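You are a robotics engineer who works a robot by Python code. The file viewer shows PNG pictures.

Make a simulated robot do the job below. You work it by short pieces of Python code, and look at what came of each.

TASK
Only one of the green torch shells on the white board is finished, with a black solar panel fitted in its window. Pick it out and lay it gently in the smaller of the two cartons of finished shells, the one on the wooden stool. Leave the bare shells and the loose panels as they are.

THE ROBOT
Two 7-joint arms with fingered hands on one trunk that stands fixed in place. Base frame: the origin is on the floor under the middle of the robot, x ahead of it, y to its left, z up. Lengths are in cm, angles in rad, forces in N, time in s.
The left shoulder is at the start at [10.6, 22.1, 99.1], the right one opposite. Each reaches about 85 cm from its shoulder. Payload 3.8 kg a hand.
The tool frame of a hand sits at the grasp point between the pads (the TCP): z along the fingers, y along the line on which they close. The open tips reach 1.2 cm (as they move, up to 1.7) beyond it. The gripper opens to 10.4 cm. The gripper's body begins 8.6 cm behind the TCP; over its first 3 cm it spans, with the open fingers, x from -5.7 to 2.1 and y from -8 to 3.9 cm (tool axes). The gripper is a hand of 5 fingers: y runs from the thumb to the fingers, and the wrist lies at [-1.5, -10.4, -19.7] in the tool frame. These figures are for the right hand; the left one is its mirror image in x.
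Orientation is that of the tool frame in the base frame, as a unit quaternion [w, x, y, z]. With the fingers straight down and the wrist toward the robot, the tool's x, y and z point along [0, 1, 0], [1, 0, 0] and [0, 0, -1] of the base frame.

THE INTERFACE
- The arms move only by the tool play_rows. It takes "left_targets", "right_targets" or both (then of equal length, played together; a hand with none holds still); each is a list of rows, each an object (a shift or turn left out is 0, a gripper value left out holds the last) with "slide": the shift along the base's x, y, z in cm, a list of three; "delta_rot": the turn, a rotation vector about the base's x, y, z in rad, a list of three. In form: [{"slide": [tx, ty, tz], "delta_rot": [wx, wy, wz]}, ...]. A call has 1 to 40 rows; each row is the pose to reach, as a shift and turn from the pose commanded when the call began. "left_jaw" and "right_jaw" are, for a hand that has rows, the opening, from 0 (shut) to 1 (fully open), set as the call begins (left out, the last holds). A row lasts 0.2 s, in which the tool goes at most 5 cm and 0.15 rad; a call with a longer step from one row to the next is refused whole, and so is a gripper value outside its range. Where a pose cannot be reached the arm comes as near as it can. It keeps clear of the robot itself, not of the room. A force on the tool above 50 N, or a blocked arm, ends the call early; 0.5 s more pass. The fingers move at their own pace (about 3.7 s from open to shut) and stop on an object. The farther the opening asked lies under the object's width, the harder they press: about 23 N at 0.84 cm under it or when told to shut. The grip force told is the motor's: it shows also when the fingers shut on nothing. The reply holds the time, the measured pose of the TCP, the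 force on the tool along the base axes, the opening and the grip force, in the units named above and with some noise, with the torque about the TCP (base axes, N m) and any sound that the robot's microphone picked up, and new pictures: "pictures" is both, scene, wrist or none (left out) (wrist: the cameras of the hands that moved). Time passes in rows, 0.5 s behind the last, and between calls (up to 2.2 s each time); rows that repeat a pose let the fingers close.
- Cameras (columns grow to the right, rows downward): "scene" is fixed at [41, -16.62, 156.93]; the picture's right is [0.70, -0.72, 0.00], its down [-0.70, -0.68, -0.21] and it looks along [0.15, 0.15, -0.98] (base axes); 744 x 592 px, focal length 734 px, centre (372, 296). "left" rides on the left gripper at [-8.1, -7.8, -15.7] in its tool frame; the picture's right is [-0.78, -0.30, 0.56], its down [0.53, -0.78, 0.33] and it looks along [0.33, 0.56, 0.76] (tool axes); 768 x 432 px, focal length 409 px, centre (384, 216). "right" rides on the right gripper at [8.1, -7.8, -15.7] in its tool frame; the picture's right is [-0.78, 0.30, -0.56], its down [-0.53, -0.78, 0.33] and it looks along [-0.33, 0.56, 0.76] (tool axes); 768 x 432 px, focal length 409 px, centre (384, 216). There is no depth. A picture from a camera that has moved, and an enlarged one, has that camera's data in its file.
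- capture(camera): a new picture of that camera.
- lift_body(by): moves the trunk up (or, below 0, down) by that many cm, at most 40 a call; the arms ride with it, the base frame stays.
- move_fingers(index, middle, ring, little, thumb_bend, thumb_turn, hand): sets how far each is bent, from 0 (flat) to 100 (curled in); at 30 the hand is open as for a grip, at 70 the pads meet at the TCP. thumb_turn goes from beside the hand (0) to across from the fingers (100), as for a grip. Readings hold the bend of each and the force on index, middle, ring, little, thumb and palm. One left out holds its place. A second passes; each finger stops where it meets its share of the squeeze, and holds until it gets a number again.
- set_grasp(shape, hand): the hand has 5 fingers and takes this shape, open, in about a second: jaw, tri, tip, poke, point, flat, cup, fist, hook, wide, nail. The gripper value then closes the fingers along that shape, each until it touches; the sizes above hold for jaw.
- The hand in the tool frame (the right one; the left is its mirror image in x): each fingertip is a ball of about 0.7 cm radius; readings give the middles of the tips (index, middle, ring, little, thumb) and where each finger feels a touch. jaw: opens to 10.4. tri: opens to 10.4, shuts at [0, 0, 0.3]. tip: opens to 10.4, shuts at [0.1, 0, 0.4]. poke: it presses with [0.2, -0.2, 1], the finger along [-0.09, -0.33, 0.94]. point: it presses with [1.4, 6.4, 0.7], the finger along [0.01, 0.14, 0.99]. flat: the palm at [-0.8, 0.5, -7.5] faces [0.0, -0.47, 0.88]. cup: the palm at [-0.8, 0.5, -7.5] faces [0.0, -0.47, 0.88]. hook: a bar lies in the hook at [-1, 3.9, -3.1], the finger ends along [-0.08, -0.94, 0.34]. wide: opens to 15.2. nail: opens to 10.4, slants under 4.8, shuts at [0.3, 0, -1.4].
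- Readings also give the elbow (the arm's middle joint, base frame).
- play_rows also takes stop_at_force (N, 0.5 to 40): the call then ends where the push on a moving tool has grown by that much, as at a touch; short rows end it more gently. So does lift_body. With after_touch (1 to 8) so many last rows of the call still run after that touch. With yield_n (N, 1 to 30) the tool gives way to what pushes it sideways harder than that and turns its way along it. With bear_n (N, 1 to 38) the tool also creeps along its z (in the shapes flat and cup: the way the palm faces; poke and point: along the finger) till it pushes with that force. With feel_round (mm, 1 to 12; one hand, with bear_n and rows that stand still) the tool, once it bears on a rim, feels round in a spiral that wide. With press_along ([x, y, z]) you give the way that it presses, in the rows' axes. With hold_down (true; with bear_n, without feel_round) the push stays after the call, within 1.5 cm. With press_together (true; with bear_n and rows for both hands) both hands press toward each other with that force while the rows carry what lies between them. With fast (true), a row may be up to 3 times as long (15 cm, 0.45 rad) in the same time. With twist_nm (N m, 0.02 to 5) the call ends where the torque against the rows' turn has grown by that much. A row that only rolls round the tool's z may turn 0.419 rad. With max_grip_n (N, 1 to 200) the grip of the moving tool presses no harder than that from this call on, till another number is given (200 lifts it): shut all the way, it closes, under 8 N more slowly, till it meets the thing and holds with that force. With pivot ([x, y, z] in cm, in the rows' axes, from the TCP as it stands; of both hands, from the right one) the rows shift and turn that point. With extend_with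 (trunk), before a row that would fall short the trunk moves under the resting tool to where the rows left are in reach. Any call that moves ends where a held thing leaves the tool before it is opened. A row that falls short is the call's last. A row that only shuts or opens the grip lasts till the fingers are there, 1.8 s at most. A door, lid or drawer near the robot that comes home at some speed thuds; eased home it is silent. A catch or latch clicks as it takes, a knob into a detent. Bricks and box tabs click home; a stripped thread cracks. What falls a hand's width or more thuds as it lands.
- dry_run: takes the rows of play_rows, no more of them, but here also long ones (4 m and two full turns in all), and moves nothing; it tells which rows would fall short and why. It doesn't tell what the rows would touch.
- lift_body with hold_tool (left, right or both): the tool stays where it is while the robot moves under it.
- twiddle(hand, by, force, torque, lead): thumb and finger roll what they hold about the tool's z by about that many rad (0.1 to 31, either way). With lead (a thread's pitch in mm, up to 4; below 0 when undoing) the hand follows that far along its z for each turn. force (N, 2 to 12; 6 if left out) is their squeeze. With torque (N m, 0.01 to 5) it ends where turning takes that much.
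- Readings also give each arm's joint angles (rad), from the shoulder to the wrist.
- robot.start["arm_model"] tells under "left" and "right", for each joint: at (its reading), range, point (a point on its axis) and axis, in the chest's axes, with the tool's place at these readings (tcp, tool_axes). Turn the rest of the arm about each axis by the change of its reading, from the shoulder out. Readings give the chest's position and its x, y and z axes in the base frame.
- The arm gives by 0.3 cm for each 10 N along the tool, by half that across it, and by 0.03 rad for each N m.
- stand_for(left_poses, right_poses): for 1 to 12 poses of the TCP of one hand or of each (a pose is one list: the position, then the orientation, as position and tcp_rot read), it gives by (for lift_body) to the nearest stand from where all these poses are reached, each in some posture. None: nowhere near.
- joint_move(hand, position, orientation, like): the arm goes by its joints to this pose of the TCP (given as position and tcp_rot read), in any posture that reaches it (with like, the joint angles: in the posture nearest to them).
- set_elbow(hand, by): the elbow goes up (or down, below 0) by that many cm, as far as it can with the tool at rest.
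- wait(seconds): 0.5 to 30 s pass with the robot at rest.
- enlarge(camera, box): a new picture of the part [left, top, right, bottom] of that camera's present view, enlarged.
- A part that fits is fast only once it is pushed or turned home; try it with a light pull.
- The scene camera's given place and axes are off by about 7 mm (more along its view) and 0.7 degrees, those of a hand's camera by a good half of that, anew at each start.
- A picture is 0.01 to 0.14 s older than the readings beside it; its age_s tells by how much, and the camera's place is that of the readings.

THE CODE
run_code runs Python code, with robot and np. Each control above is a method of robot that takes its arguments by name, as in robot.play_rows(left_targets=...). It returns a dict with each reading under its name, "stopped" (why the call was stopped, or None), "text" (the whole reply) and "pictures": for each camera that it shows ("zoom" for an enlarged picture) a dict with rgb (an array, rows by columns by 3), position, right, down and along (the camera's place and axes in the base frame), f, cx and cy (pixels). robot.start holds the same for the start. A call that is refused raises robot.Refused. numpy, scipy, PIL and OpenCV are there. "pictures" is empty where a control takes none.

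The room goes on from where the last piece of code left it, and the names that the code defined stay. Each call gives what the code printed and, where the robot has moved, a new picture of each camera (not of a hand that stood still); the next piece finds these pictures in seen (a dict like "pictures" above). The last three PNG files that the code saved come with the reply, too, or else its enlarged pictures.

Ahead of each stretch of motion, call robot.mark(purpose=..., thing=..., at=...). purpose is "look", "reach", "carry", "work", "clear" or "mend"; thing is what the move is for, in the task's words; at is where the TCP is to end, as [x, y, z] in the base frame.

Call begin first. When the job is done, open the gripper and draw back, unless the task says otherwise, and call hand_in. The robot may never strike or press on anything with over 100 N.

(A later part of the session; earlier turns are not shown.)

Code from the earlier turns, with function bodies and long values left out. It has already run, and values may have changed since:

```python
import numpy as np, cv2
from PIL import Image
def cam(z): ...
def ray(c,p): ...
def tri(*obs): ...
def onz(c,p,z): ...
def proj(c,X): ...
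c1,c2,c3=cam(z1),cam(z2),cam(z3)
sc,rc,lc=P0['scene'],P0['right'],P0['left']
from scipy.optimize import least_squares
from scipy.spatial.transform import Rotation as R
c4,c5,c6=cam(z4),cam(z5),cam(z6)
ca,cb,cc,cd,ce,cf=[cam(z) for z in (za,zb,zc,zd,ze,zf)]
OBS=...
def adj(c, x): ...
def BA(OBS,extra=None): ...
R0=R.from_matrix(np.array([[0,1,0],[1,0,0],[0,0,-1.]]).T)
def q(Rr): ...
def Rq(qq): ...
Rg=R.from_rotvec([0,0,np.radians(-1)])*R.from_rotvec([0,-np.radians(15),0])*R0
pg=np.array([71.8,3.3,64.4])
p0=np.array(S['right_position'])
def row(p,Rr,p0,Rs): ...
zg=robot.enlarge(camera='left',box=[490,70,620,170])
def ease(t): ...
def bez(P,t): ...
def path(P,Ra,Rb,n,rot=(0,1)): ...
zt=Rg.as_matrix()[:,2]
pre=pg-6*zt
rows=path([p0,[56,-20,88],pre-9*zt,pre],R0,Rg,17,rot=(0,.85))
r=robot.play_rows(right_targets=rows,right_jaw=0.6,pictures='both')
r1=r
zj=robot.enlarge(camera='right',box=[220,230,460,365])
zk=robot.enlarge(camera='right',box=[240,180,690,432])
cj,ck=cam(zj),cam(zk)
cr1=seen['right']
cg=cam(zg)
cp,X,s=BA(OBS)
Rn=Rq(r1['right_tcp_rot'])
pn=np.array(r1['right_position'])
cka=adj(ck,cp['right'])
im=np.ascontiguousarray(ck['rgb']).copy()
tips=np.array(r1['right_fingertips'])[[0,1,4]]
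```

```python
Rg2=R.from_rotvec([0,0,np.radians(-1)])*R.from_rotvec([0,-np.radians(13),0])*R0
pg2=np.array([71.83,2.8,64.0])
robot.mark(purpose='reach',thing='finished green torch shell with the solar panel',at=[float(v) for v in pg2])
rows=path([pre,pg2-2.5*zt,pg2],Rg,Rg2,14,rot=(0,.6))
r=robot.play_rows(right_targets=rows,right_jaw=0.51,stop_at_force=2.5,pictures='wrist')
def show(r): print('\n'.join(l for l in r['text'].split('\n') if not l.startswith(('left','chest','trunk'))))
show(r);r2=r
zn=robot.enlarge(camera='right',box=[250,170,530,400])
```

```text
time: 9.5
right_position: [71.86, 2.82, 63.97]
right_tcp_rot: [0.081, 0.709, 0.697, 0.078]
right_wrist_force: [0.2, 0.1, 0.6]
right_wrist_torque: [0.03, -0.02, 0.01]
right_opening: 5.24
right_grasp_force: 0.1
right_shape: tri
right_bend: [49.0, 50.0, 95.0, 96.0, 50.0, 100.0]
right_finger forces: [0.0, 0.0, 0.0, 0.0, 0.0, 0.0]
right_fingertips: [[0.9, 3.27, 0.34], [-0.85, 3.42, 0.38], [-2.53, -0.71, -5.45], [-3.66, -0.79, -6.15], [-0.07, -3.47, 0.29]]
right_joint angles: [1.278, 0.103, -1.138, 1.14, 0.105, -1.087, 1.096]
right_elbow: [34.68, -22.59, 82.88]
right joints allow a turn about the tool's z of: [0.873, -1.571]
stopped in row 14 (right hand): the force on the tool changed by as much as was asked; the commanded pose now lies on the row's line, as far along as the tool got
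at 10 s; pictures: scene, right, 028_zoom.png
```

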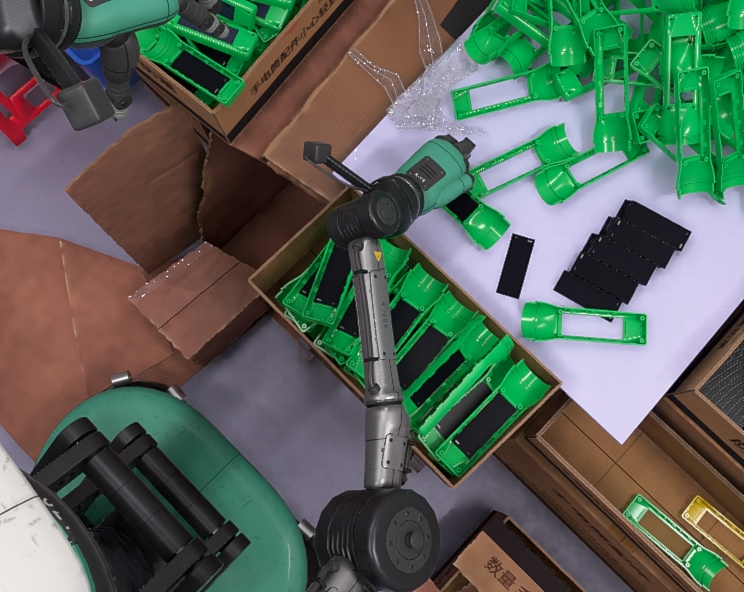

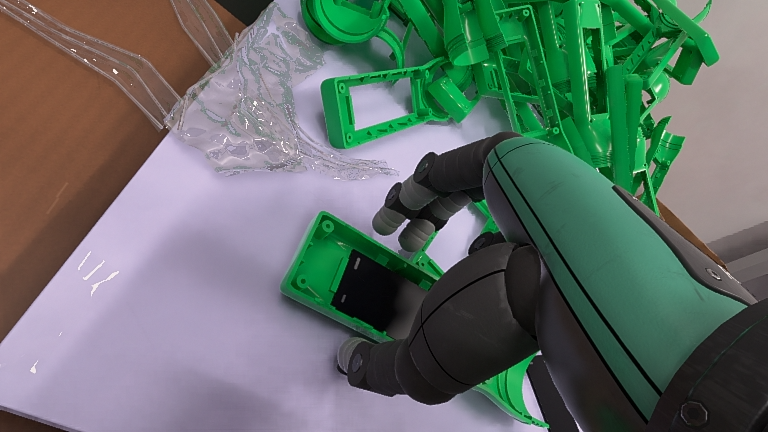

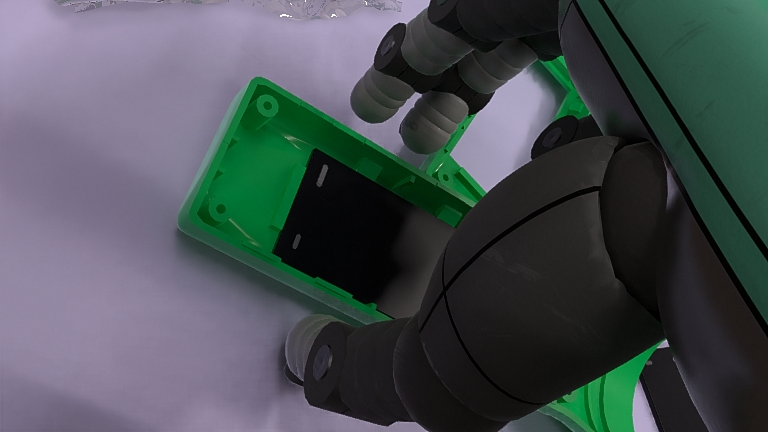

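```python
robot.mark(purpose='reach',thing='finished green torch shell with the solar panel',at=[float(v) for v in pg2])
still={'slide':[0,0,0],'delta_rot':[0,0,0]}
r=robot.play_rows(right_targets=[still],right_jaw=0.0,max_grip_n=10,pictures='wrist')
show(r);r3=r
zo=robot.enlarge(camera='right',box=[250,170,530,400])
```

```text
time: 11.1
right_position: [72.01, 2.89, 63.94]
right_tcp_rot: [0.081, 0.709, 0.697, 0.078]
right_wrist_force: [0.4, -0.3, -0.4]
right_mean force: [0.12, -0.08, 0.32]
right_wrist_torque: [-0.01, 0.02, 0.0]
right_opening: 3.82
right_grasp_force: 9.7
right_shape: tri
right_bend: [56.0, 56.0, 98.0, 99.0, 55.0, 100.0]
right_finger forces: [5.3, 4.2, 0.1, 0.1, 9.5, 0.0]
right_fingertips: [[0.88, 2.51, 0.37], [-0.91, 2.54, 0.22], [-2.51, -0.72, -5.98], [-3.62, -0.64, -6.62], [0.01, -2.72, 0.28]]
right_touch: [[0.9, 1.99, 0.42], [-0.95, 2.09, 0.32], -, -, [0.02, -2.25, 0.35]]
right_joint angles: [1.276, 0.103, -1.138, 1.138, 0.103, -1.084, 1.098]
right_elbow: [34.89, -22.62, 82.78]
right joints allow a turn about the tool's z of: [0.873, -1.571]
at 11 s; pictures: scene, right, 031_zoom.png
```

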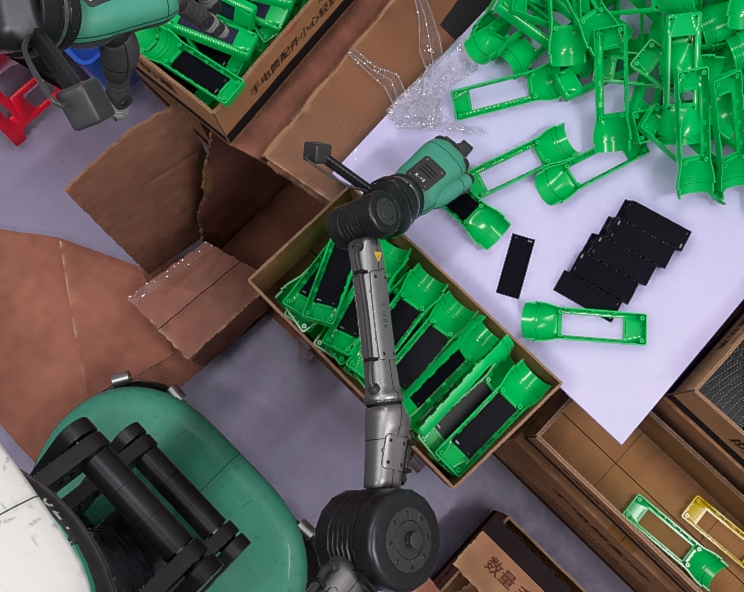

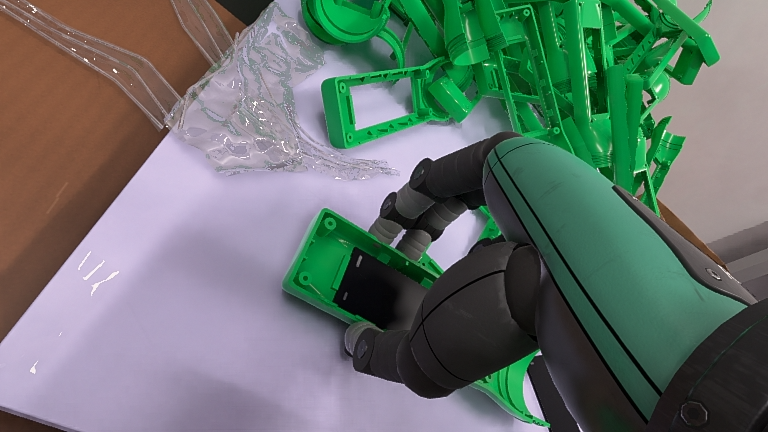

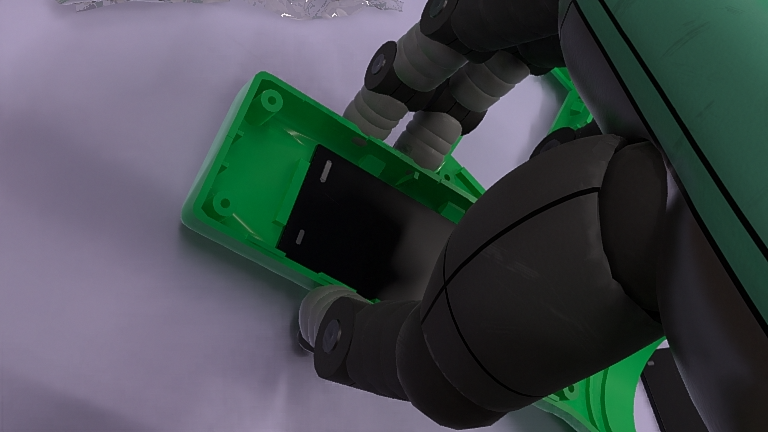

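```python
pl=pg2+np.array([-1.8,0,8.5])
robot.mark(purpose='carry',thing='finished green torch shell with the solar panel',at=[float(v) for v in pl])
rows=path([pg2,pg2+[-.3,0,5],pl],Rg2,Rg2,8)
r=robot.play_rows(right_targets=rows,pictures='both')
show(r);r4=r
zp=robot.enlarge(camera='right',box=[240,190,620,432])
zq=robot.enlarge(camera='scene',box=[410,150,550,270])
zr=robot.enlarge(camera='left',box=[520,0,768,140])
```

```text
time: 13.2
right_position: [70.13, 2.85, 72.53]
right_tcp_rot: [0.081, 0.708, 0.697, 0.079]
right_wrist_force: [0.0, -0.4, 0.6]
right_wrist_torque: [0.02, 0.0, 0.0]
right_opening: 3.72
right_grasp_force: 10.3
right_shape: tri
right_bend: [56.0, 56.0, 100.0, 100.0, 55.0, 100.0]
right_finger forces: [5.1, 4.2, 0.0, 0.0, 9.2, 0.1]
right_fingertips: [[0.88, 2.51, 0.37], [-0.89, 2.45, 0.44], [-2.57, -0.52, -6.51], [-3.71, -0.67, -7.07], [0.1, -2.71, 0.28]]
right_touch: [[0.95, 2.11, 0.44], [-0.83, 2.01, 0.4], -, -, [0.11, -2.1, 0.2]]
right_joint angles: [1.335, 0.166, -1.077, 1.377, 0.183, -1.306, 1.033]
right_elbow: [35.77, -24.42, 84.22]
right joints allow a turn about the tool's z of: [1.222, -1.92]
at 13 s; pictures: scene, right, 034_zoom.png, 035_zoom.png, 036_zoom.png
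```

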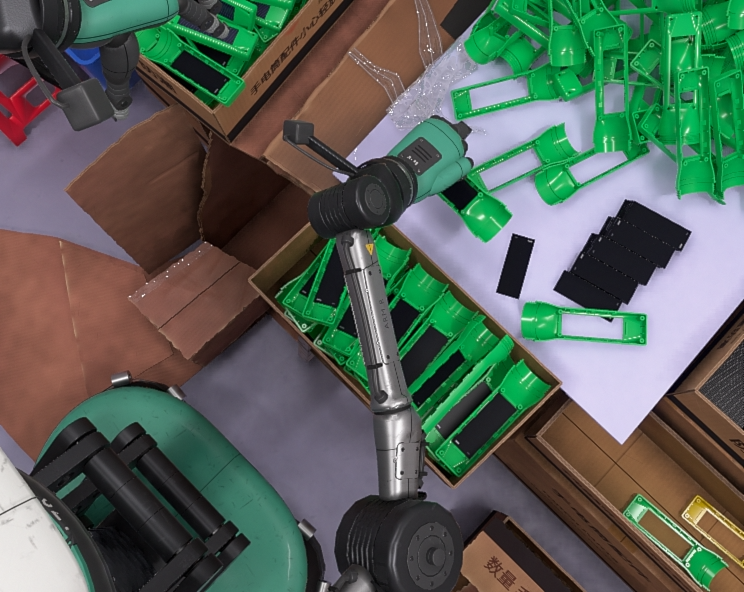

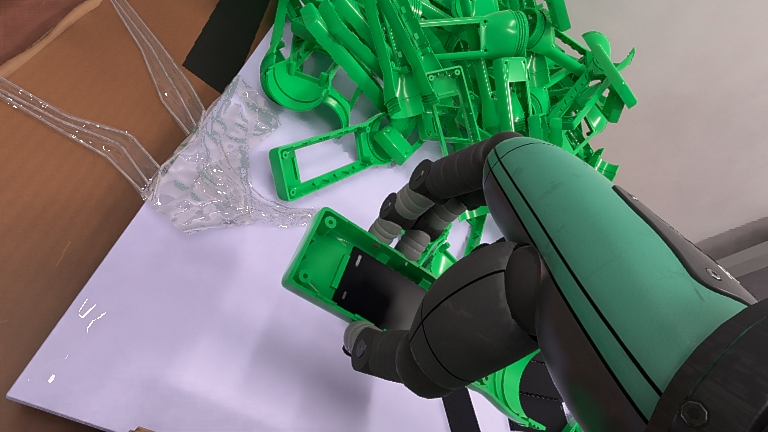

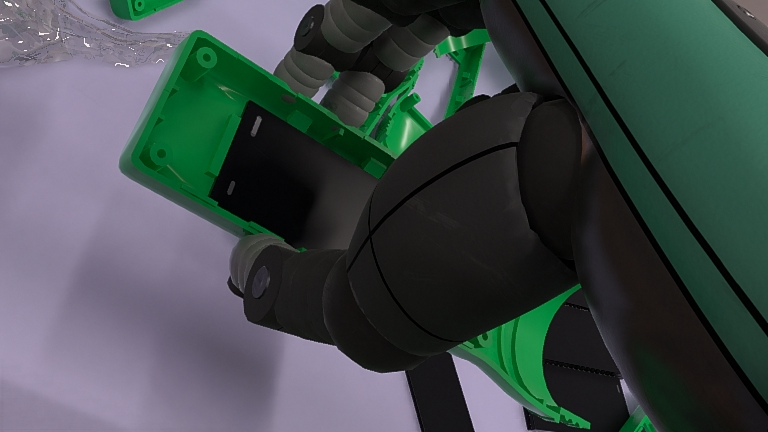

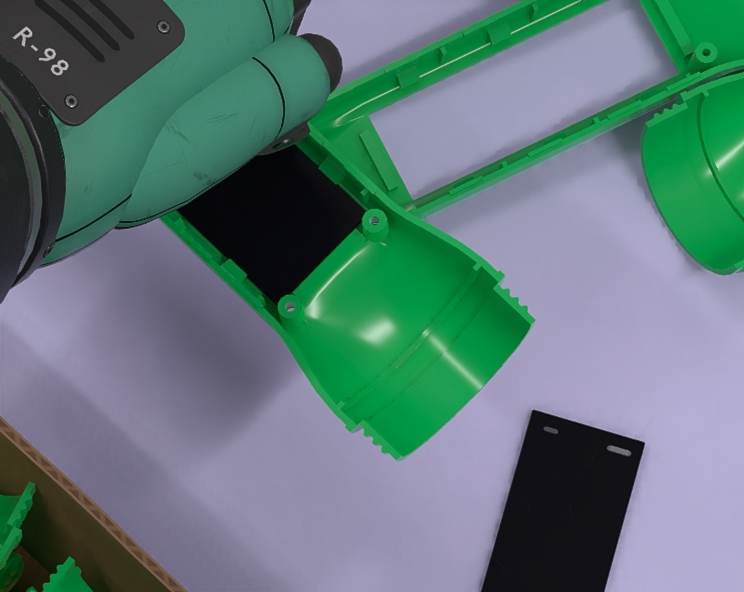

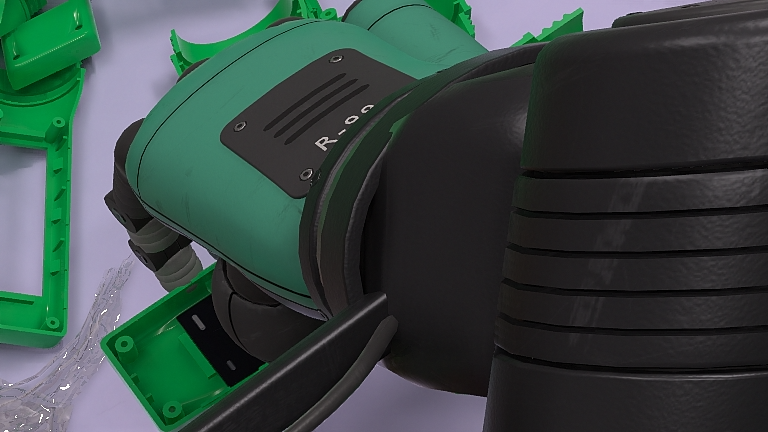

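```python
cpz,cq,crr=cam(zp),cam(zq),cam(zr);cpz['id']='right';cq['id']='scene';crr['id']='left'
AD=lambda c: adj(c,cp[c['id']])
# shell frame: origin between tail bosses, x toward head, y left, z up (open side)
o=(X['A']+X['B'])/2;ex=(X['C']+X['D'])/2-o;ex/=np.linalg.norm(ex)
ey=(X['A']-X['B'])+(X['C']-X['D']);ey-=ex*(ey@ex);ey/=np.linalg.norm(ey);ez=np.cross(ex,ey)
Ms=np.array([ex,ey,ez])
for n in ['A','B','C','D','cornA','cornB','headfar','headnear','pad1','pad2']: print(n,Ms@(X[n]-o))
MOD={'tl':[0,1.45,0],'tr':[0,-1.45,0],'hl':[10.8,1.45,0],'hr':[10.8,-1.45,0],'tipl':[15.4,2.3,0],'tipr':[15.4,-2.3,0],'pad1':Ms@(X['pad1']-o),'pad2':Ms@(X['pad2']-o)}
def fit(obs,p,Rr):
    f=lambda x: np.concatenate([proj(AD(c),x[:3]+(R.from_rotvec(x[3:])*Rr).apply(MOD[n]))-px for n,c,px in obs])
    s=least_squares(f,np.r_[p,0,0,0],loss='soft_l1',f_scale=2)
    return s.x[:3],R.from_rotvec(s.x[3:])*Rr,np.linalg.norm(s.fun.reshape(-1,2),axis=1).round(1)
ph,Rh,e=fit([('tl',cpz,(206,57)),('tr',cpz,(161,153)),('pad1',cpz,(256,126)),('pad2',cpz,(231,188)),('hr',cpz,(483,339)),('tipr',cpz,(590,427)),
 ('hl',cq,(375,221)),('hr',cq,(290,307)),('tipl',cq,(535,321)),('tipr',cq,(399,460)),('tl',crr,(125,344)),('tr',crr,(172,409)),('pad1',crr,(198,322)),('pad2',crr,(231,365))],o+[-1.8,0,8.5],R.from_matrix(Ms.T))
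print(ph,Rh.as_euler('ZYX',degrees=True),e)
Rn=Rq(r4['right_tcp_rot']);pn=np.array(r4['right_position'])
p_in=Rn.inv().apply(ph-pn);R_in=Rn.inv()*Rh
print('in hand',p_in,R_in.as_matrix())
I=R.identity()
PO={}
PO['s1']=[('tl',cb,(223,347)),('tr',cb,(286,365)),('hl',cb,(304,134)),('hr',cb,(365,149)),('tipl',cb,(318,44)),('tipr',cb,(413,68))]
PO['s2']=[('tl',cb,(282,421)),('tr',cb,(337,449)),('hl',cb,(396,217)),('hr',cb,(453,241)),('tipl',cb,(427,126)),('tipr',cb,(517,164))]
PO['s3']=[('tl',cb,(349,487)),('tr',cb,(403,527)),('hl',cb,(494,295)),('hr',cb,(547,334)),('tipl',cb,(538,206)),('tipr',cb,(621,266)),('pad1',cb,(390,455)),('pad2',cb,(426,482))]
PO['s4']=[('tl',cb,(421,552)),('hl',cb,(576,369)),('hr',cb,(627,407)),('tipl',cb,(624,284)),('tipr',cb,(705,343)),('pad1',cb,(465,524)),('pad2',cb,(499,552))]
PS={}
for k in PO:
    ob=PO[k]+[(n.split('_')[1],)+OBS[n][1] for n in OBS if n.startswith(k+'_')]
    p,Rr,e=fit(ob,[47,-5,66],I);PS[k]=(p,Rr)
    print(k,p,Rr.as_euler('ZYX',degrees=True),e)
    print('   rims at 3.5:',p+Rr.apply([3.5,2,0]),p+Rr.apply([3.5,-2,0]))
```

```text
A [-0.001  1.469 -0.026]
B [ 0.001 -1.469  0.026]
C [10.828  1.453  0.026]
D [10.803 -1.453 -0.026]
cornA [-0.557  2.008  0.042]
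cornB [-0.581 -1.964 -0.07 ]
headfar [15.367  2.318  0.015]
headnear [15.559 -2.221 -0.514]
pad1 [ 2.307  0.976 -0.916]
pad2 [ 2.288 -0.958 -0.905]
[70.352  6.288 72.508] [-91.963  -1.45   13.75 ] [2.1 1.1 0.8 1.2 1.1 5.2 2.6 3.3 1.6 1.8 0.9 0.8 0.1 1.2]
in hand [3.442 0.159 0.055] [[-1.    -0.012  0.028]
 [-0.013  1.    -0.013]
 [-0.028 -0.013 -1.   ]]
s1 [47.537 -0.429 68.744] [26.519  9.345 -7.759] [0.7 1.1 0.4 1.1 0.8 0.5 0.5 1.2 2.2 1. ]
   rims at 3.5: [49.703  2.867 67.91 ] [51.552 -0.641 68.442]
s2 [46.794 -4.388 67.37 ] [ 16.145   4.047 -12.792] [1.6 0.2 1.3 0.3 1.8 0.6 2.  1.1 1.6 1.1]
   rims at 3.5: [49.575 -1.553 66.681] [50.72  -5.282 67.565]
s3 [46.646 -8.699 67.121] [ 8.002  2.998 -0.93 ] [0.8 0.1 1.1 0.4 0.8 1.1 1.  1.5 0.8 0.8 0.8]
   rims at 3.5: [49.827 -6.232 66.905] [ 50.387 -10.192  66.97 ]
s4 [ 46.744 -12.867  67.427] [  4.366   4.969 -11.922] [0.4 0.2 0.5 0.5 2.  1.  0.8 1.1 1.1 0.9]
   rims at 3.5: [ 50.036 -10.653  66.712] [ 50.405 -14.55   67.535]
at 13 s; pictures: none, as the robot has not moved
```

```python
p3,R3=PS['s3']
def tcp_for(ps,Rs):
    Rt=Rs*R_in.inv();return ps-Rt.apply(p_in),Rt
Rs=R.from_euler('ZYX',[8,2,2],degrees=True)
pt,Rt=tcp_for(p3+R3.apply([-.3,0,1.25]),Rs)
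hov=pt+[0,0,4.0]
print(pt,Rt.as_matrix())
rows=path([pl,pl+[-3,-1,5],hov+[2,1,6],hov],Rg2,Rt,22,rot=(0,.95))
d=robot.dry_run(right_targets=rows);print(d['text'])
if d['text'].startswith('every row'):
    robot.mark(purpose='carry',thing='finished shell to the smaller carton on the wooden stool',at=[float(v) for v in hov])
    r=robot.play_rows(right_targets=rows,pictures='both');show(r);r5=r
    zs=robot.enlarge(camera='right',box=[180,200,500,432])
    zu=robot.enlarge(camera='scene',box=[330,240,490,400])
    zv=robot.enlarge(camera='left',box=[580,150,768,400])
```

```text
[49.834 -8.347 68.221] [[-0.986 -0.151 -0.065]
 [-0.152  0.988  0.013]
 [ 0.062  0.023 -0.998]]
every row is in reach
right fingertips at the last pose, as now bent (base frame): [[48.5, -6.0, 72.1], [50.3, -5.7, 72.0], [52.8, -8.5, 78.7], [54.0, -8.5, 79.2], [50.1, -11.0, 72.0]]
time: 17.8
right_position: [49.94, -8.39, 72.24]
right_tcp_rot: [-0.032, -0.075, 0.997, 0.009]
right_wrist_force: [-0.6, -0.7, -0.3]
right_wrist_torque: [0.0, 0.0, 0.03]
right_opening: 3.56
right_grasp_force: 9.5
right_shape: tri
right_bend: [56.0, 56.0, 100.0, 100.0, 56.0, 100.0]
right_finger forces: [4.9, 4.1, 0.1, 0.0, 9.0, 0.0]
right_fingertips: [[0.88, 2.51, 0.37], [-0.89, 2.45, 0.44], [-2.57, -0.36, -6.47], [-3.71, -0.67, -7.07], [0.0, -2.69, 0.32]]
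right_touch: [[0.9, 2.01, 0.44], [-0.89, 2.05, 0.38], -, -, [0.05, -2.32, 0.32]]
right_joint angles: [1.243, 0.742, -0.93, 1.749, 1.676, -1.405, -0.887]
right_elbow: [29.79, -40.31, 85.98]
right joints allow a turn about the tool's z of: [3.491, -2.443]
at 18 s; pictures: scene, right, 040_zoom.png, 041_zoom.png, 042_zoom.png
```

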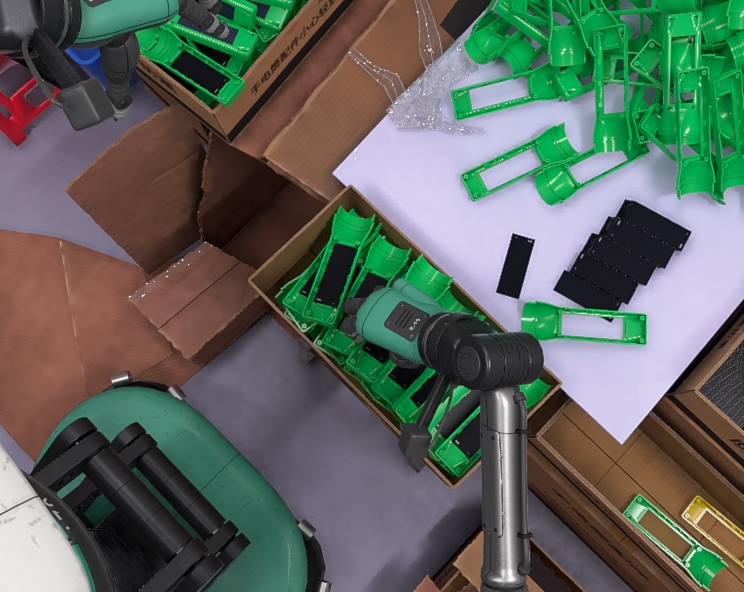

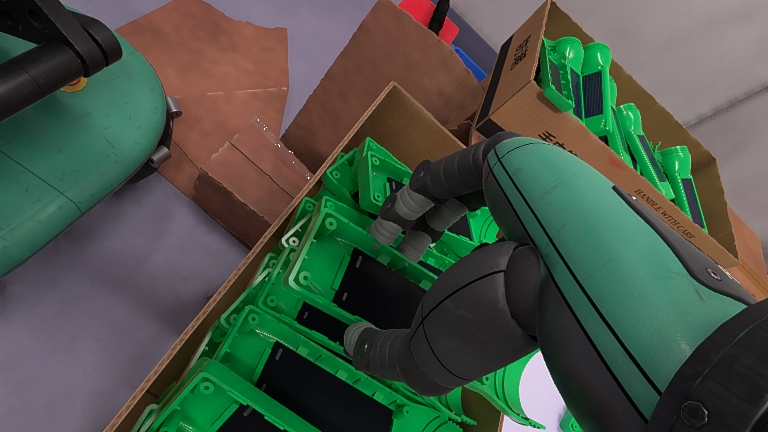

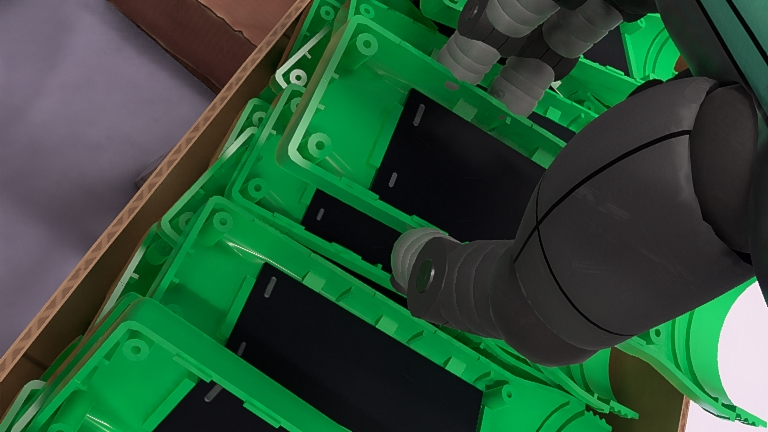

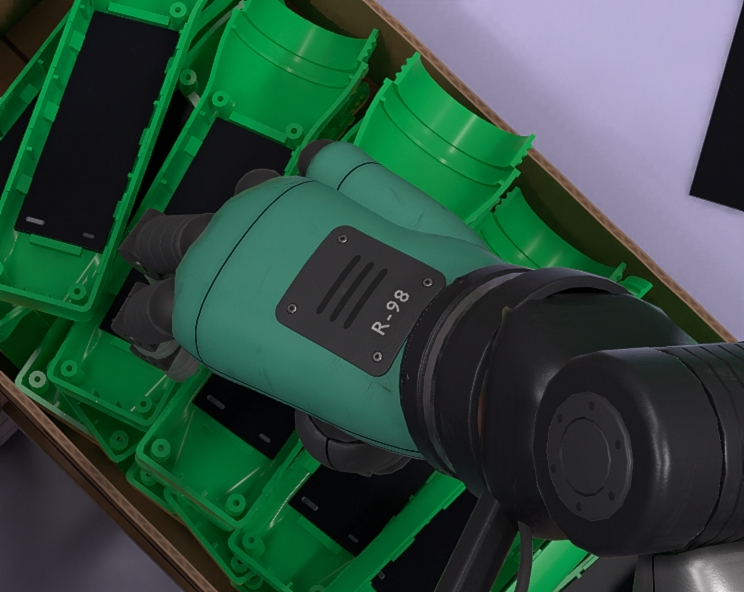

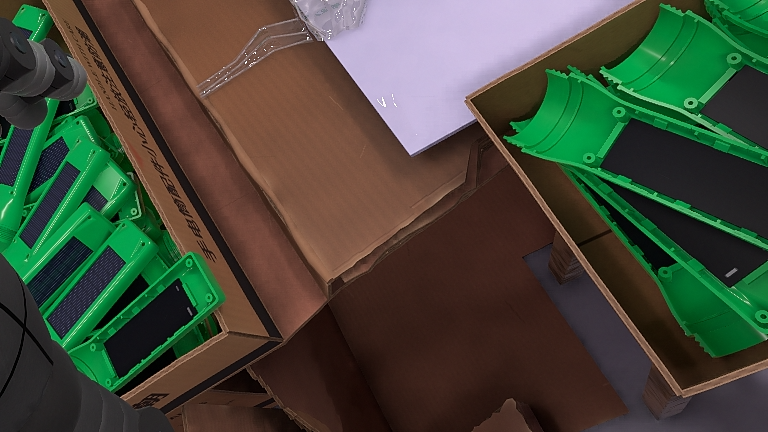

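```python
cs,cu=cam(zs),cam(zu);cs['id']='right';cu['id']='scene';cr5=seen['right'];cr5['id']='right'
Rn=Rq(r5['right_tcp_rot']);pn=np.array(r5['right_position'])
ph,Rh,e=fit([('tl',cs,(367,44)),('tr',cs,(320,145)),('pad1',cs,(419,115)),('pad2',cs,(393,180)),('tipr',cs,(766,426)),
 ('tl',cu,(161,450)),('tr',cu,(236,504)),('tipl',cu,(416,54)),('tipr',cu,(535,135)),('pad1',cu,(215,402)),('pad2',cu,(266,438))],pn+Rn.apply(p_in),Rn*R_in)
print('held',ph,Rh.as_euler('ZYX',degrees=True),e,'pred',pn+Rn.apply(p_in))
print('tips',ph+Rh.apply(MOD['tipl']),ph+Rh.apply(MOD['tipr']))
ex_={'s3':[('tr',cs,(257,188)),('pad2',cs,(320,214)),('tipr',cs,(638,417))],'s4':[('tl',cs,(222,222)),('pad1',cs,(270,287)),('hl',cs,(507,394))]}
for k in ex_:
    ob=PO[k]+[(n.split('_')[1],)+OBS[n][1] for n in OBS if n.startswith(k+'_')]+ex_[k]
    p,Rr,e=fit(ob,[47,-5,66],I);PS[k]=(p,Rr)
    print(k,p,Rr.as_euler('ZYX',degrees=True),e)
    print('   rims at 3.5:',p+Rr.apply([3.5,2,0]),p+Rr.apply([3.5,-2,0]),'tips',p+Rr.apply(MOD['tipl']),p+Rr.apply(MOD['tipr']))
print('far wall inner',onz(AD(cu),(535,158),68.1),onz(AD(cu),(450,78),68.1),onz(AD(cb),(600,225),68.1))
print('near wall inner',onz(AD(cs),(200,128),68.1),onz(AD(cu),(100,465),68.1))
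print('s1 tr',tri((AD(cb),(286,365)),(AD(cr5),(378,198))))
```

```text
held [46.377 -9.121 72.809] [8.816 3.113 2.871] [3.  4.  2.1 2.7 6.5 5.5 5.3 1.9 4.9 6.1 8. ] pred [46.517 -8.748 72.403]
tips [61.226 -4.494 72.088] [61.918 -9.035 71.857]
s3 [46.607 -8.649 66.881] [7.855 2.102 0.468] [1.1 1.7 1.2 1.1 0.3 0.5 2.  3.1 0.9 1.8 2.5 7.  6.5 9.3]
   rims at 3.5: [49.799 -6.189 66.769] [ 50.345 -10.152  66.736] tips [61.539 -4.267 66.335] [62.166 -8.824 66.297]
s4 [ 46.704 -12.854  67.125] [ 4.351  4.268 -8.952] [ 1.5  1.1  1.4  0.8  0.2  2.2  2.4  1.9  5.2  1.6  8.3  6.6 10.7]
   rims at 3.5: [ 50.011 -10.621  66.554] [ 50.357 -14.557  67.175] tips [61.818 -9.426 65.622] [ 62.216 -13.952  66.336]
far wall inner [62.39 -9.36 68.1 ] [62.4 -5.4 68.1] [62.44 -7.05 68.1 ]
near wall inner [ 44.29 -10.02  68.1 ] [44.82 -6.25 68.1 ]
s1 tr (array([48.1 , -1.78, 69.28]), [0.04, 0.04])
at 18 s; pictures: none, as the robot has not moved
```

```python
OBS['s3_tr']=[(cb,(403,527)),(cs,(257,188))]
OBS['s3_pad2']=[(cb,(426,482)),(cs,(320,214))]
OBS['s3_tipr']=OBS['s3_tipr'][:2]+[(cs,(638,417))]
OBS['s4_tl']=[(cb,(421,552)),(cs,(222,222))]
OBS['s4_pad1']=[(cb,(465,524)),(cs,(270,287))]
OBS['s4_hl']=OBS['s4_hl'][:2]+[(cs,(507,394))]
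OBS['s5_tl']=[(cc,(186,345)),(cs,(136,349))]
OBS['cNL']=OBS['cNL'][:2]+[(cr5,(393,81))]
OBS['h_tl']=[(cu,(161,450)),(cs,(367,44))]
OBS['h_tr']=[(cu,(236,504)),(cs,(320,145))]
OBS['h_pad1']=[(cu,(215,402)),(cs,(419,115))]
OBS['h_pad2']=[(cu,(266,438)),(cs,(393,180))]
OBS['h_tipr']=[(cu,(535,135)),(cs,(766,426))]
cp,X2,s=BA(OBS)
print(cp,s.cost)
for n in X2:
    if n.startswith(('s3','s4','h_','c','s5')): print(n,X2[n].round(2),[round(float(np.linalg.norm(proj(AD(c),X2[n])-p)),1) for c,p in OBS[n]])
ph,Rh,e=fit([('tl',cs,(367,44)),('tr',cs,(320,145)),('pad1',cs,(419,115)),('pad2',cs,(393,180)),('tipr',cs,(766,426)),
 ('tl',cu,(161,450)),('tr',cu,(236,504)),('tipl',cu,(416,54)),('tipr',cu,(535,135)),('pad1',cu,(215,402)),('pad2',cu,(266,438))],pn+Rn.apply(p_in),Rn*R_in)
print('held',ph,Rh.as_euler('ZYX',degrees=True),e,'pred',pn+Rn.apply(p_in))
print('tips',ph+Rh.apply(MOD['tipl']),ph+Rh.apply(MOD['tipr']))
for k in ['s2','s3','s4']:
    ob=PO[k]+[(n.split('_')[1],)+o_ for n in OBS if n.startswith(k+'_') for o_ in OBS[n][1:]]
    p,Rr,e=fit(ob,[47,-5,66],I);PS[k]=(p,Rr)
    print(k,p,Rr.as_euler('ZYX',degrees=True),e)
    print('   rims at 3.5:',p+Rr.apply([3.5,2,0]),p+Rr.apply([3.5,-2,0]),'tips',p+Rr.apply(MOD['tipl']),p+Rr.apply(MOD['tipr']))
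print('far wall inner',onz(AD(cu),(535,158),68.1),onz(AD(cu),(450,78),68.1))
print('near wall inner',onz(AD(cs),(200,128),68.1),onz(AD(cu),(100,465),68.1))
```

```text
{'scene': array([-0.208, -0.336, -0.445, -0.009, -0.005, -0.005]), 'left': array([ 0.081, -0.127,  0.102, -0.001, -0.001, -0.001]), 'right': array([-0.144,  0.215, -0.263, -0.004, -0.001,  0.001])} 15.326546167347448
cornA [73.68  6.84 64.28] [0.2, 0.2]
cornB [69.84  6.86 63.23] [0.9, 1.1]
cFL [62.28  8.97 68.11] [0.8, 0.3]
cFR [ 62.26 -27.25  68.22] [0.7, 0.9]
cNR [ 44.04 -26.36  68.13] [0.4, 0.3]
cNL [44.38  9.27 68.06] [1.9, 1.9, 0.5]
s3_tipl [61.32 -4.24 66.34] [0.6, 0.3]
s3_hr [57.33 -8.61 66.48] [0.2, 0.1]
s3_tipr [61.96 -8.85 66.41] [0.6, 0.6, 0.2]
s4_hl [ 57.19 -10.59  65.92] [0.3, 0.8, 0.7]
s4_hr [ 57.38 -13.44  66.81] [0.1, 0.0]
s4_tipl [61.61 -9.46 65.65] [0.5, 0.3]
s5_hl [ 57.03 -15.55  68.41] [0.5, 0.3]
s5_tipl [ 61.6  -15.07  68.89] [0.2, 0.1]
s3_tr [ 46.68 -10.07  66.49] [0.0, 0.0]
s3_pad2 [48.85 -9.34 65.81] [0.3, 0.2]
s4_tl [ 46.45 -11.38  66.32] [0.4, 0.2]
s4_pad1 [ 48.78 -11.88  65.49] [0.5, 0.3]
s5_tl [ 46.26 -15.47  68.73] [0.1, 0.1]
h_tl [46.11 -7.76 72.7 ] [0.5, 0.4]
h_tr [ 46.55 -10.61  72.6 ] [0.4, 0.3]
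h_pad1 [48.46 -7.8  71.61] [0.4, 0.4]
h_pad2 [48.75 -9.75 71.6 ] [0.6, 0.5]
h_tipr [61.83 -9.11 71.96] [0.3, 0.2]
held [46.343 -9.189 72.671] [8.927 2.753 1.173] [0.4 0.7 1.3 1.  0.4 0.8 0.9 2.8 1.7 1.7 1.9] pred [46.517 -8.748 72.403]
tips [61.184 -4.53  71.978] [61.894 -9.074 71.884]
s2 [46.591 -4.357 67.385] [ 16.108   4.108 -12.77 ] [1.5 0.2 1.3 0.4 1.8 0.5 2.  1.1 1.6 1.1]
   rims at 3.5: [49.373 -1.523 66.693] [50.516 -5.254 67.575] tips [60.691  2.049 65.774] [62.006 -2.241 66.789]
s3 [46.454 -8.664 66.67 ] [ 7.972  1.426 -0.588] [1.7 0.6 1.2 0.3 0.8 1.5 1.1 1.2 2.  0.6 0.3 0.3 1.3 0.9]
   rims at 3.5: [49.641 -6.198 66.562] [ 50.197 -10.159  66.603] tips [61.381 -4.251 66.263] [62.02  -8.806 66.31 ]
s4 [ 46.572 -12.909  66.967] [ 4.7    4.136 -8.938] [1.7 0.2 0.6 1.4 1.2 0.8 0.2 0.7 0.9 5.1 1.2 1.7 1.6]
   rims at 3.5: [ 49.867 -10.656  66.404] [ 50.235 -14.59   67.024] tips [61.668 -9.388 65.499] [ 62.092 -13.913  66.212]
far wall inner [62.19 -9.34 68.1 ] [62.2  -5.38 68.1 ]
near wall inner [ 44.3  -10.21  68.1 ] [44.61 -6.22 68.1 ]
at 18 s; pictures: none, as the robot has not moved
```

```python
Rs=R.from_euler('ZYX',[8,2.3,6.5],degrees=True)
ps=np.array([46.25,-8.75,67.75])
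dR=Rs*Rh.inv()
pnew=ps+dR.apply(pn-ph)
dl=pnew-pn;print(dl,dR.as_rotvec())
goal=hov+dl;Rt2=dR*Rt
robot.mark(purpose='carry',thing='finished shell to the smaller carton on the wooden stool',at=[float(v) for v in goal])
fr=[.03,.11,.21,.31,.41,.51,.60,.68,.75,.80,.84,.875,.905,.93,.955,.98,1.0]
rows=[]
for f_ in fr:
    a=ease(min(1,f_/.6))
    rows.append({'slide':[float(dl[0]*a),float(dl[1]*a),float(dl[2]*f_)],'delta_rot':[float(v) for v in dR.as_rotvec()*a]})
r=robot.play_rows(right_targets=rows,stop_at_force=1.5,pictures='both');show(r);r6=r
zs2=robot.enlarge(camera='right',box=[180,180,560,432])
zu2=robot.enlarge(camera='scene',box=[330,240,490,400])
```

```text
[-0.08   0.403 -4.869] [ 0.093  0.006 -0.02 ]
time: 21.5
right_position: [49.87, -7.9, 67.79]
right_tcp_rot: [-0.031, -0.067, 0.996, 0.053]
right_wrist_force: [-0.5, 0.2, -0.5]
right_wrist_torque: [-0.02, -0.02, 0.03]
right_opening: 3.56
right_grasp_force: 10.1
right_shape: tri
right_bend: [56.0, 56.0, 100.0, 100.0, 56.0, 100.0]
right_finger forces: [4.9, 4.3, 0.0, 0.1, 9.1, 0.0]
right_fingertips: [[0.88, 2.51, 0.37], [-0.89, 2.45, 0.44], [-2.57, -0.36, -6.47], [-3.71, -0.67, -7.07], [0.0, -2.69, 0.32]]
right_touch: [[0.92, 2.0, 0.4], [-0.87, 1.98, 0.38], -, -, [0.0, -2.26, 0.26]]
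right_joint angles: [1.124, 0.744, -0.916, 1.702, 1.686, -1.299, -1.007]
right_elbow: [27.93, -39.99, 84.05]
right joints allow a turn about the tool's z of: [3.491, -2.269]
stopped in row 16 (right hand): the force on the tool changed by as much as was asked; the commanded pose now lies on the row's line, as far along as the tool got
at 22 s; pictures: scene, right, 045_zoom.png, 046_zoom.png
```

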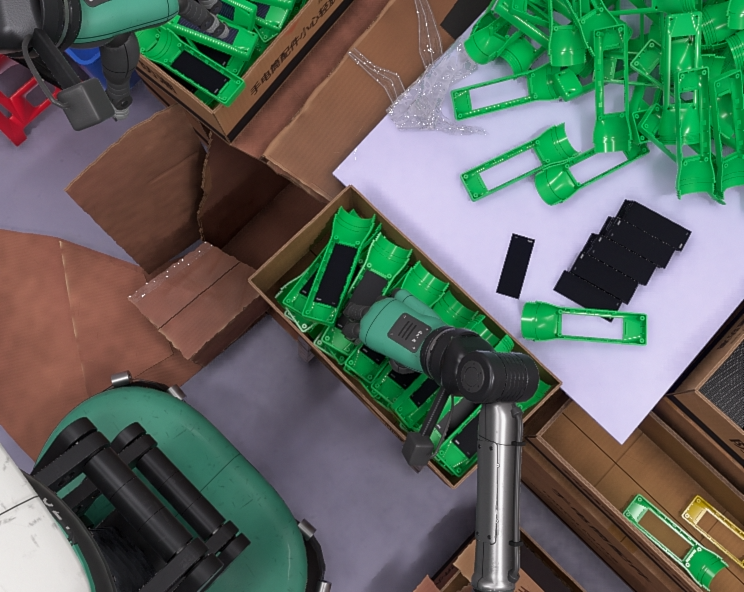

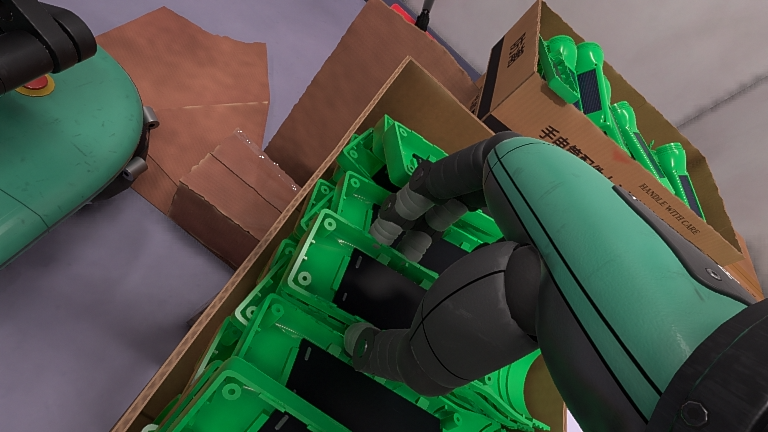

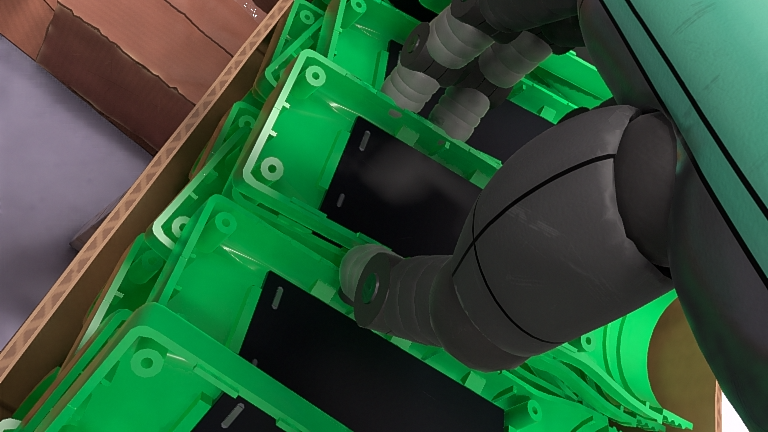

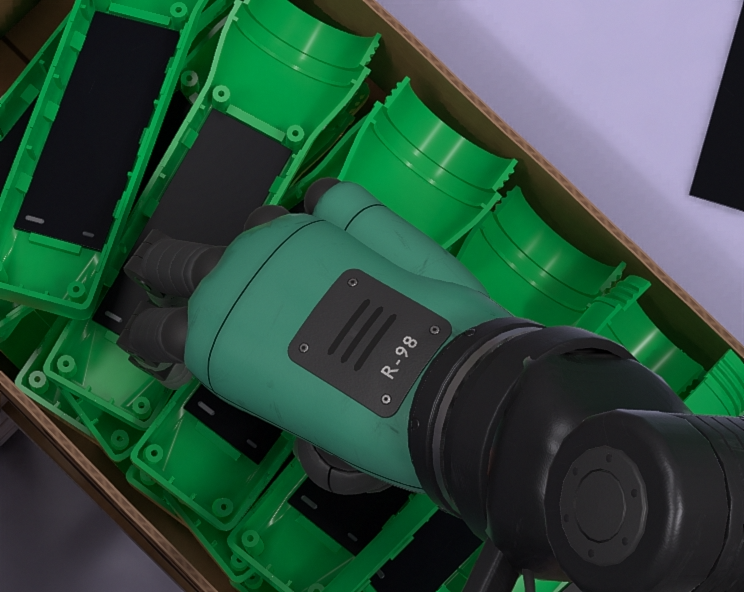

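```python
cs2,cu2=cam(zs2),cam(zu2);cs2['id']='right';cu2['id']='scene'
ph2,Rh2,e=fit([('tl',cs2,(316,76)),('tr',cs2,(272,168)),('pad1',cs2,(364,140)),('pad2',cs2,(340,200)),('tipr',cs2,(694,428)),
 ('tl',cu2,(156,454)),('tr',cu2,(224,507)),('tipl',cu2,(407,77)),('tipr',cu2,(517,160))],ps,Rs)
print('held',ph2,Rh2.as_euler('ZYX',degrees=True),e,ph2+Rh2.apply(MOD['tipl']),ph2+Rh2.apply(MOD['tipr']))
p,Rr,e=fit([('tl',cu2,(66,364)),('tr',cu2,(143,406)),('hl',cu2,(220,94)),('hr',cu2,(295,133)),('tipr',cu2,(380,35)),('tl',cs2,(358,4))],*PS['s2'])
print('s2',p,Rr.as_euler('ZYX',degrees=True),e,np.degrees((Rr*PS['s2'][1].inv()).magnitude()))
zw=robot.enlarge(camera='left',box=[530,120,768,254])
```

```text
held [46.407 -8.757 68.091] [7.958 0.956 4.568] [3.  1.8 1.9 1.  1.1 2.  4.5 3.6 4.2] [61.342 -4.354 68.017] [61.971 -8.896 67.651]
s2 [46.711 -4.254 66.706] [15.845  2.593  2.775] [1.7 0.9 1.5 1.1 1.2 2.3] 15.635623742854532
at 22 s; pictures: 048_zoom.png
```

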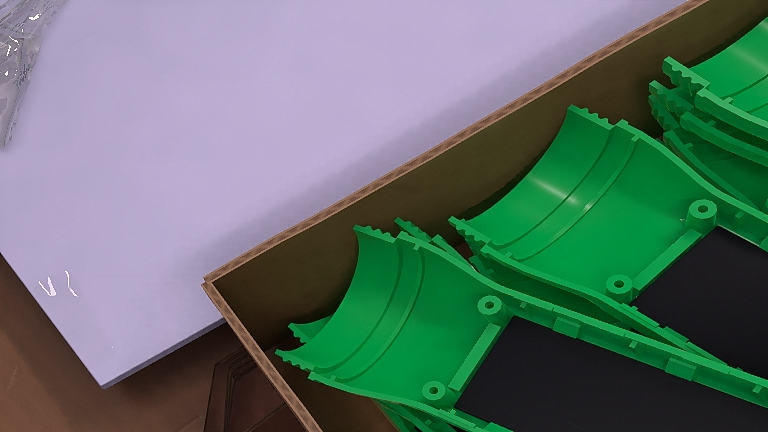

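```python
pc=np.array(r6['right_position'])
robot.mark(purpose='clear',thing='finished shell in the smaller carton',at=[float(v) for v in pc])
r=robot.play_rows(right_targets=[still],right_jaw=0.48,pictures='both');show(r);r7=r
zs3=robot.enlarge(camera='right',box=[180,180,560,432])
zu3=robot.enlarge(camera='scene',box=[330,240,490,400])
```

```text
time: 23.1
right_position: [49.78, -7.81, 67.74]
right_tcp_rot: [-0.031, -0.067, 0.996, 0.053]
right_wrist_force: [0.0, -0.1, -0.8]
right_mean force: [0.02, -0.08, 0.36]
right_wrist_torque: [-0.02, -0.01, -0.03]
right_opening: 4.96
right_grasp_force: 0.0
right_shape: tri
right_bend: [51.0, 51.0, 96.0, 97.0, 52.0, 100.0]
right_finger forces: [0.1, 0.1, 0.0, 0.0, 0.0, 0.0]
right_fingertips: [[0.89, 3.23, 0.38], [-0.77, 3.13, 0.46], [-2.58, -0.63, -5.6], [-3.7, -0.81, -6.33], [0.04, -3.33, 0.25]]
right_joint angles: [1.122, 0.742, -0.918, 1.703, 1.684, -1.297, -1.005]
right_elbow: [27.93, -39.99, 84.05]
right joints allow a turn about the tool's z of: [3.491, -2.269]
at 23 s; pictures: scene, right, 050_zoom.png, 051_zoom.png
```

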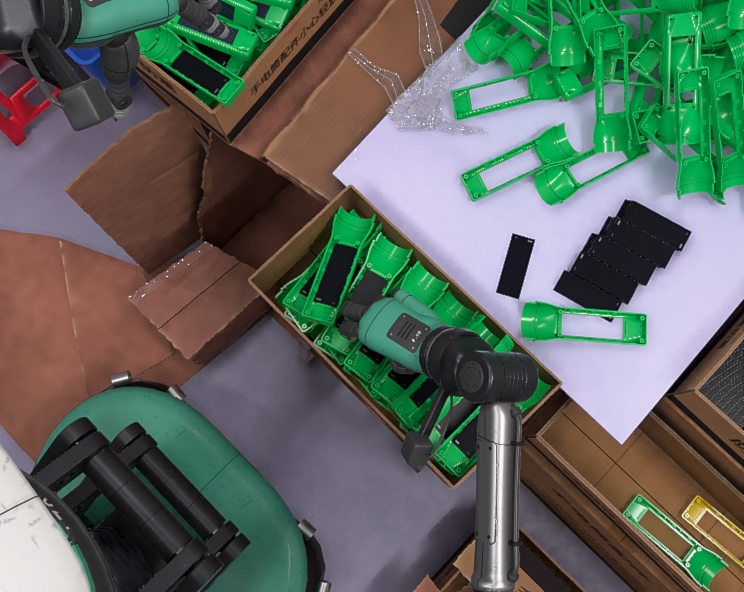

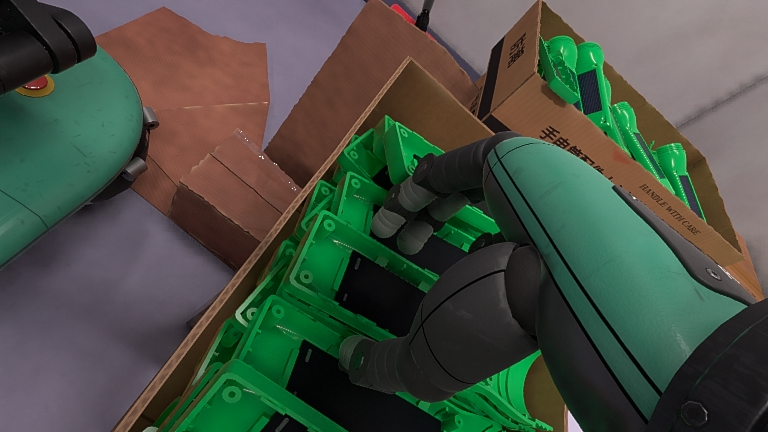

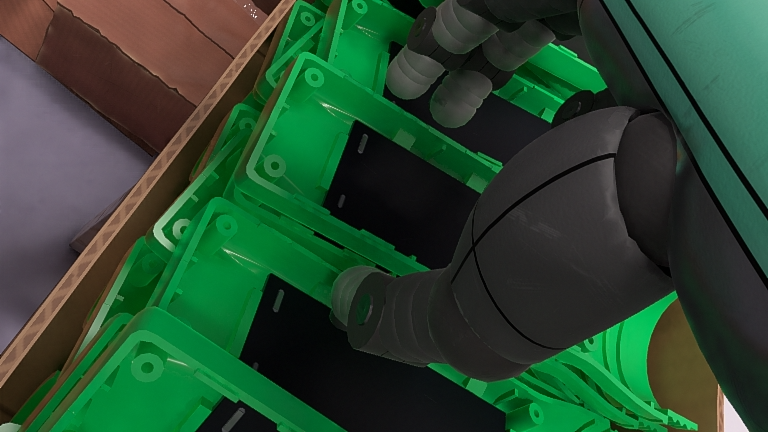

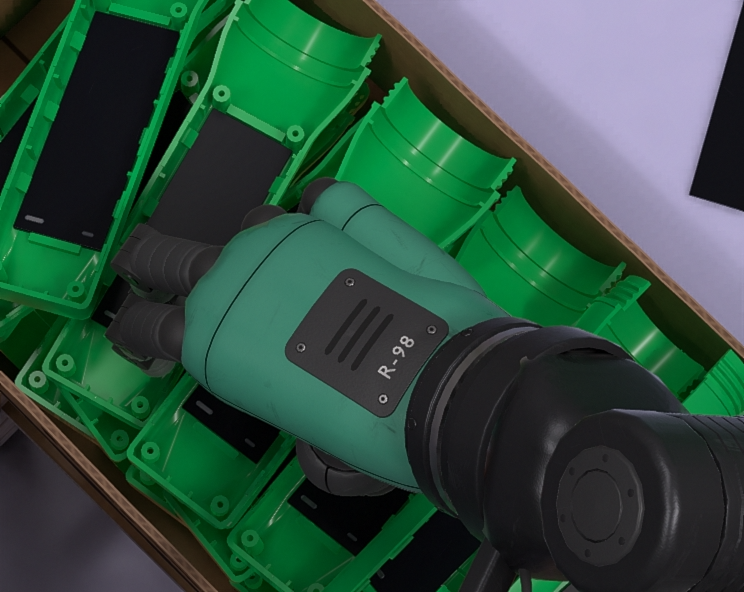

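```python
pc=np.array(r7['right_position']);Rc=Rq(r7['right_tcp_rot'])
pe=np.array([47.,-24.,89.]);Re=R.from_rotvec([0,0,np.radians(60)])*R0
rows=path([pc,pc+[0,0,13],pe+[1,9,-2],pe],Rc,Re,12,rot=(.25,1))
d=robot.dry_run(right_targets=rows);print(d['text'])
if d['text'].startswith('every row'):
    robot.mark(purpose='clear',thing='finished shell in the smaller carton',at=[float(v) for v in pe])
    r=robot.play_rows(right_targets=rows,right_jaw=1.0,pictures='both');show(r);r8=r
    zx=robot.enlarge(camera='scene',box=[240,170,580,500])
    zy=robot.enlarge(camera='scene',box=[260,190,460,400])
    a=r['pictures']['scene']['rgb'].astype(int);b=sc['rgb'].astype(int)
    Image.fromarray(cam(zx)['rgb']).save('f1.png');Image.fromarray(cam(zy)['rgb']).save('f2.png')
    Image.fromarray(np.clip(np.abs(a-b)*2,0,255).astype(np.uint8)).save('diff.png')
```

```text
every row is in reach
right fingertips at the last pose, as now bent (base frame): [[47.8, -20.9, 88.7], [49.2, -21.7, 88.7], [48.8, -25.9, 94.7], [49.7, -26.7, 95.4], [45.3, -27.0, 88.8]]
time: 25.9
right_position: [47.0, -24.09, 88.96]
right_tcp_rot: [-0.003, 0.259, 0.966, 0.003]
right_wrist_force: [0.7, -0.4, -0.2]
right_wrist_torque: [0.04, -0.01, -0.02]
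right_opening: 10.37
right_grasp_force: 0.2
right_shape: tri
right_bend: [30.0, 30.0, 95.0, 96.0, 33.0, 97.0]
right_finger forces: [0.0, 0.1, 0.1, 0.0, 0.0, 0.0]
right_fingertips: [[0.89, 5.87, 0.37], [-0.82, 5.87, 0.47], [-2.51, -0.68, -5.52], [-3.72, -0.87, -6.1], [-0.02, -5.85, 0.17]]
right_joint angles: [1.218, 1.396, -0.527, 2.107, 1.895, -1.323, -0.365]
right_elbow: [17.54, -50.77, 96.9]
right joints allow a turn about the tool's z of: [3.316, -2.793]
at 26 s; pictures: scene, right, f1.png, f2.png, diff.png
```

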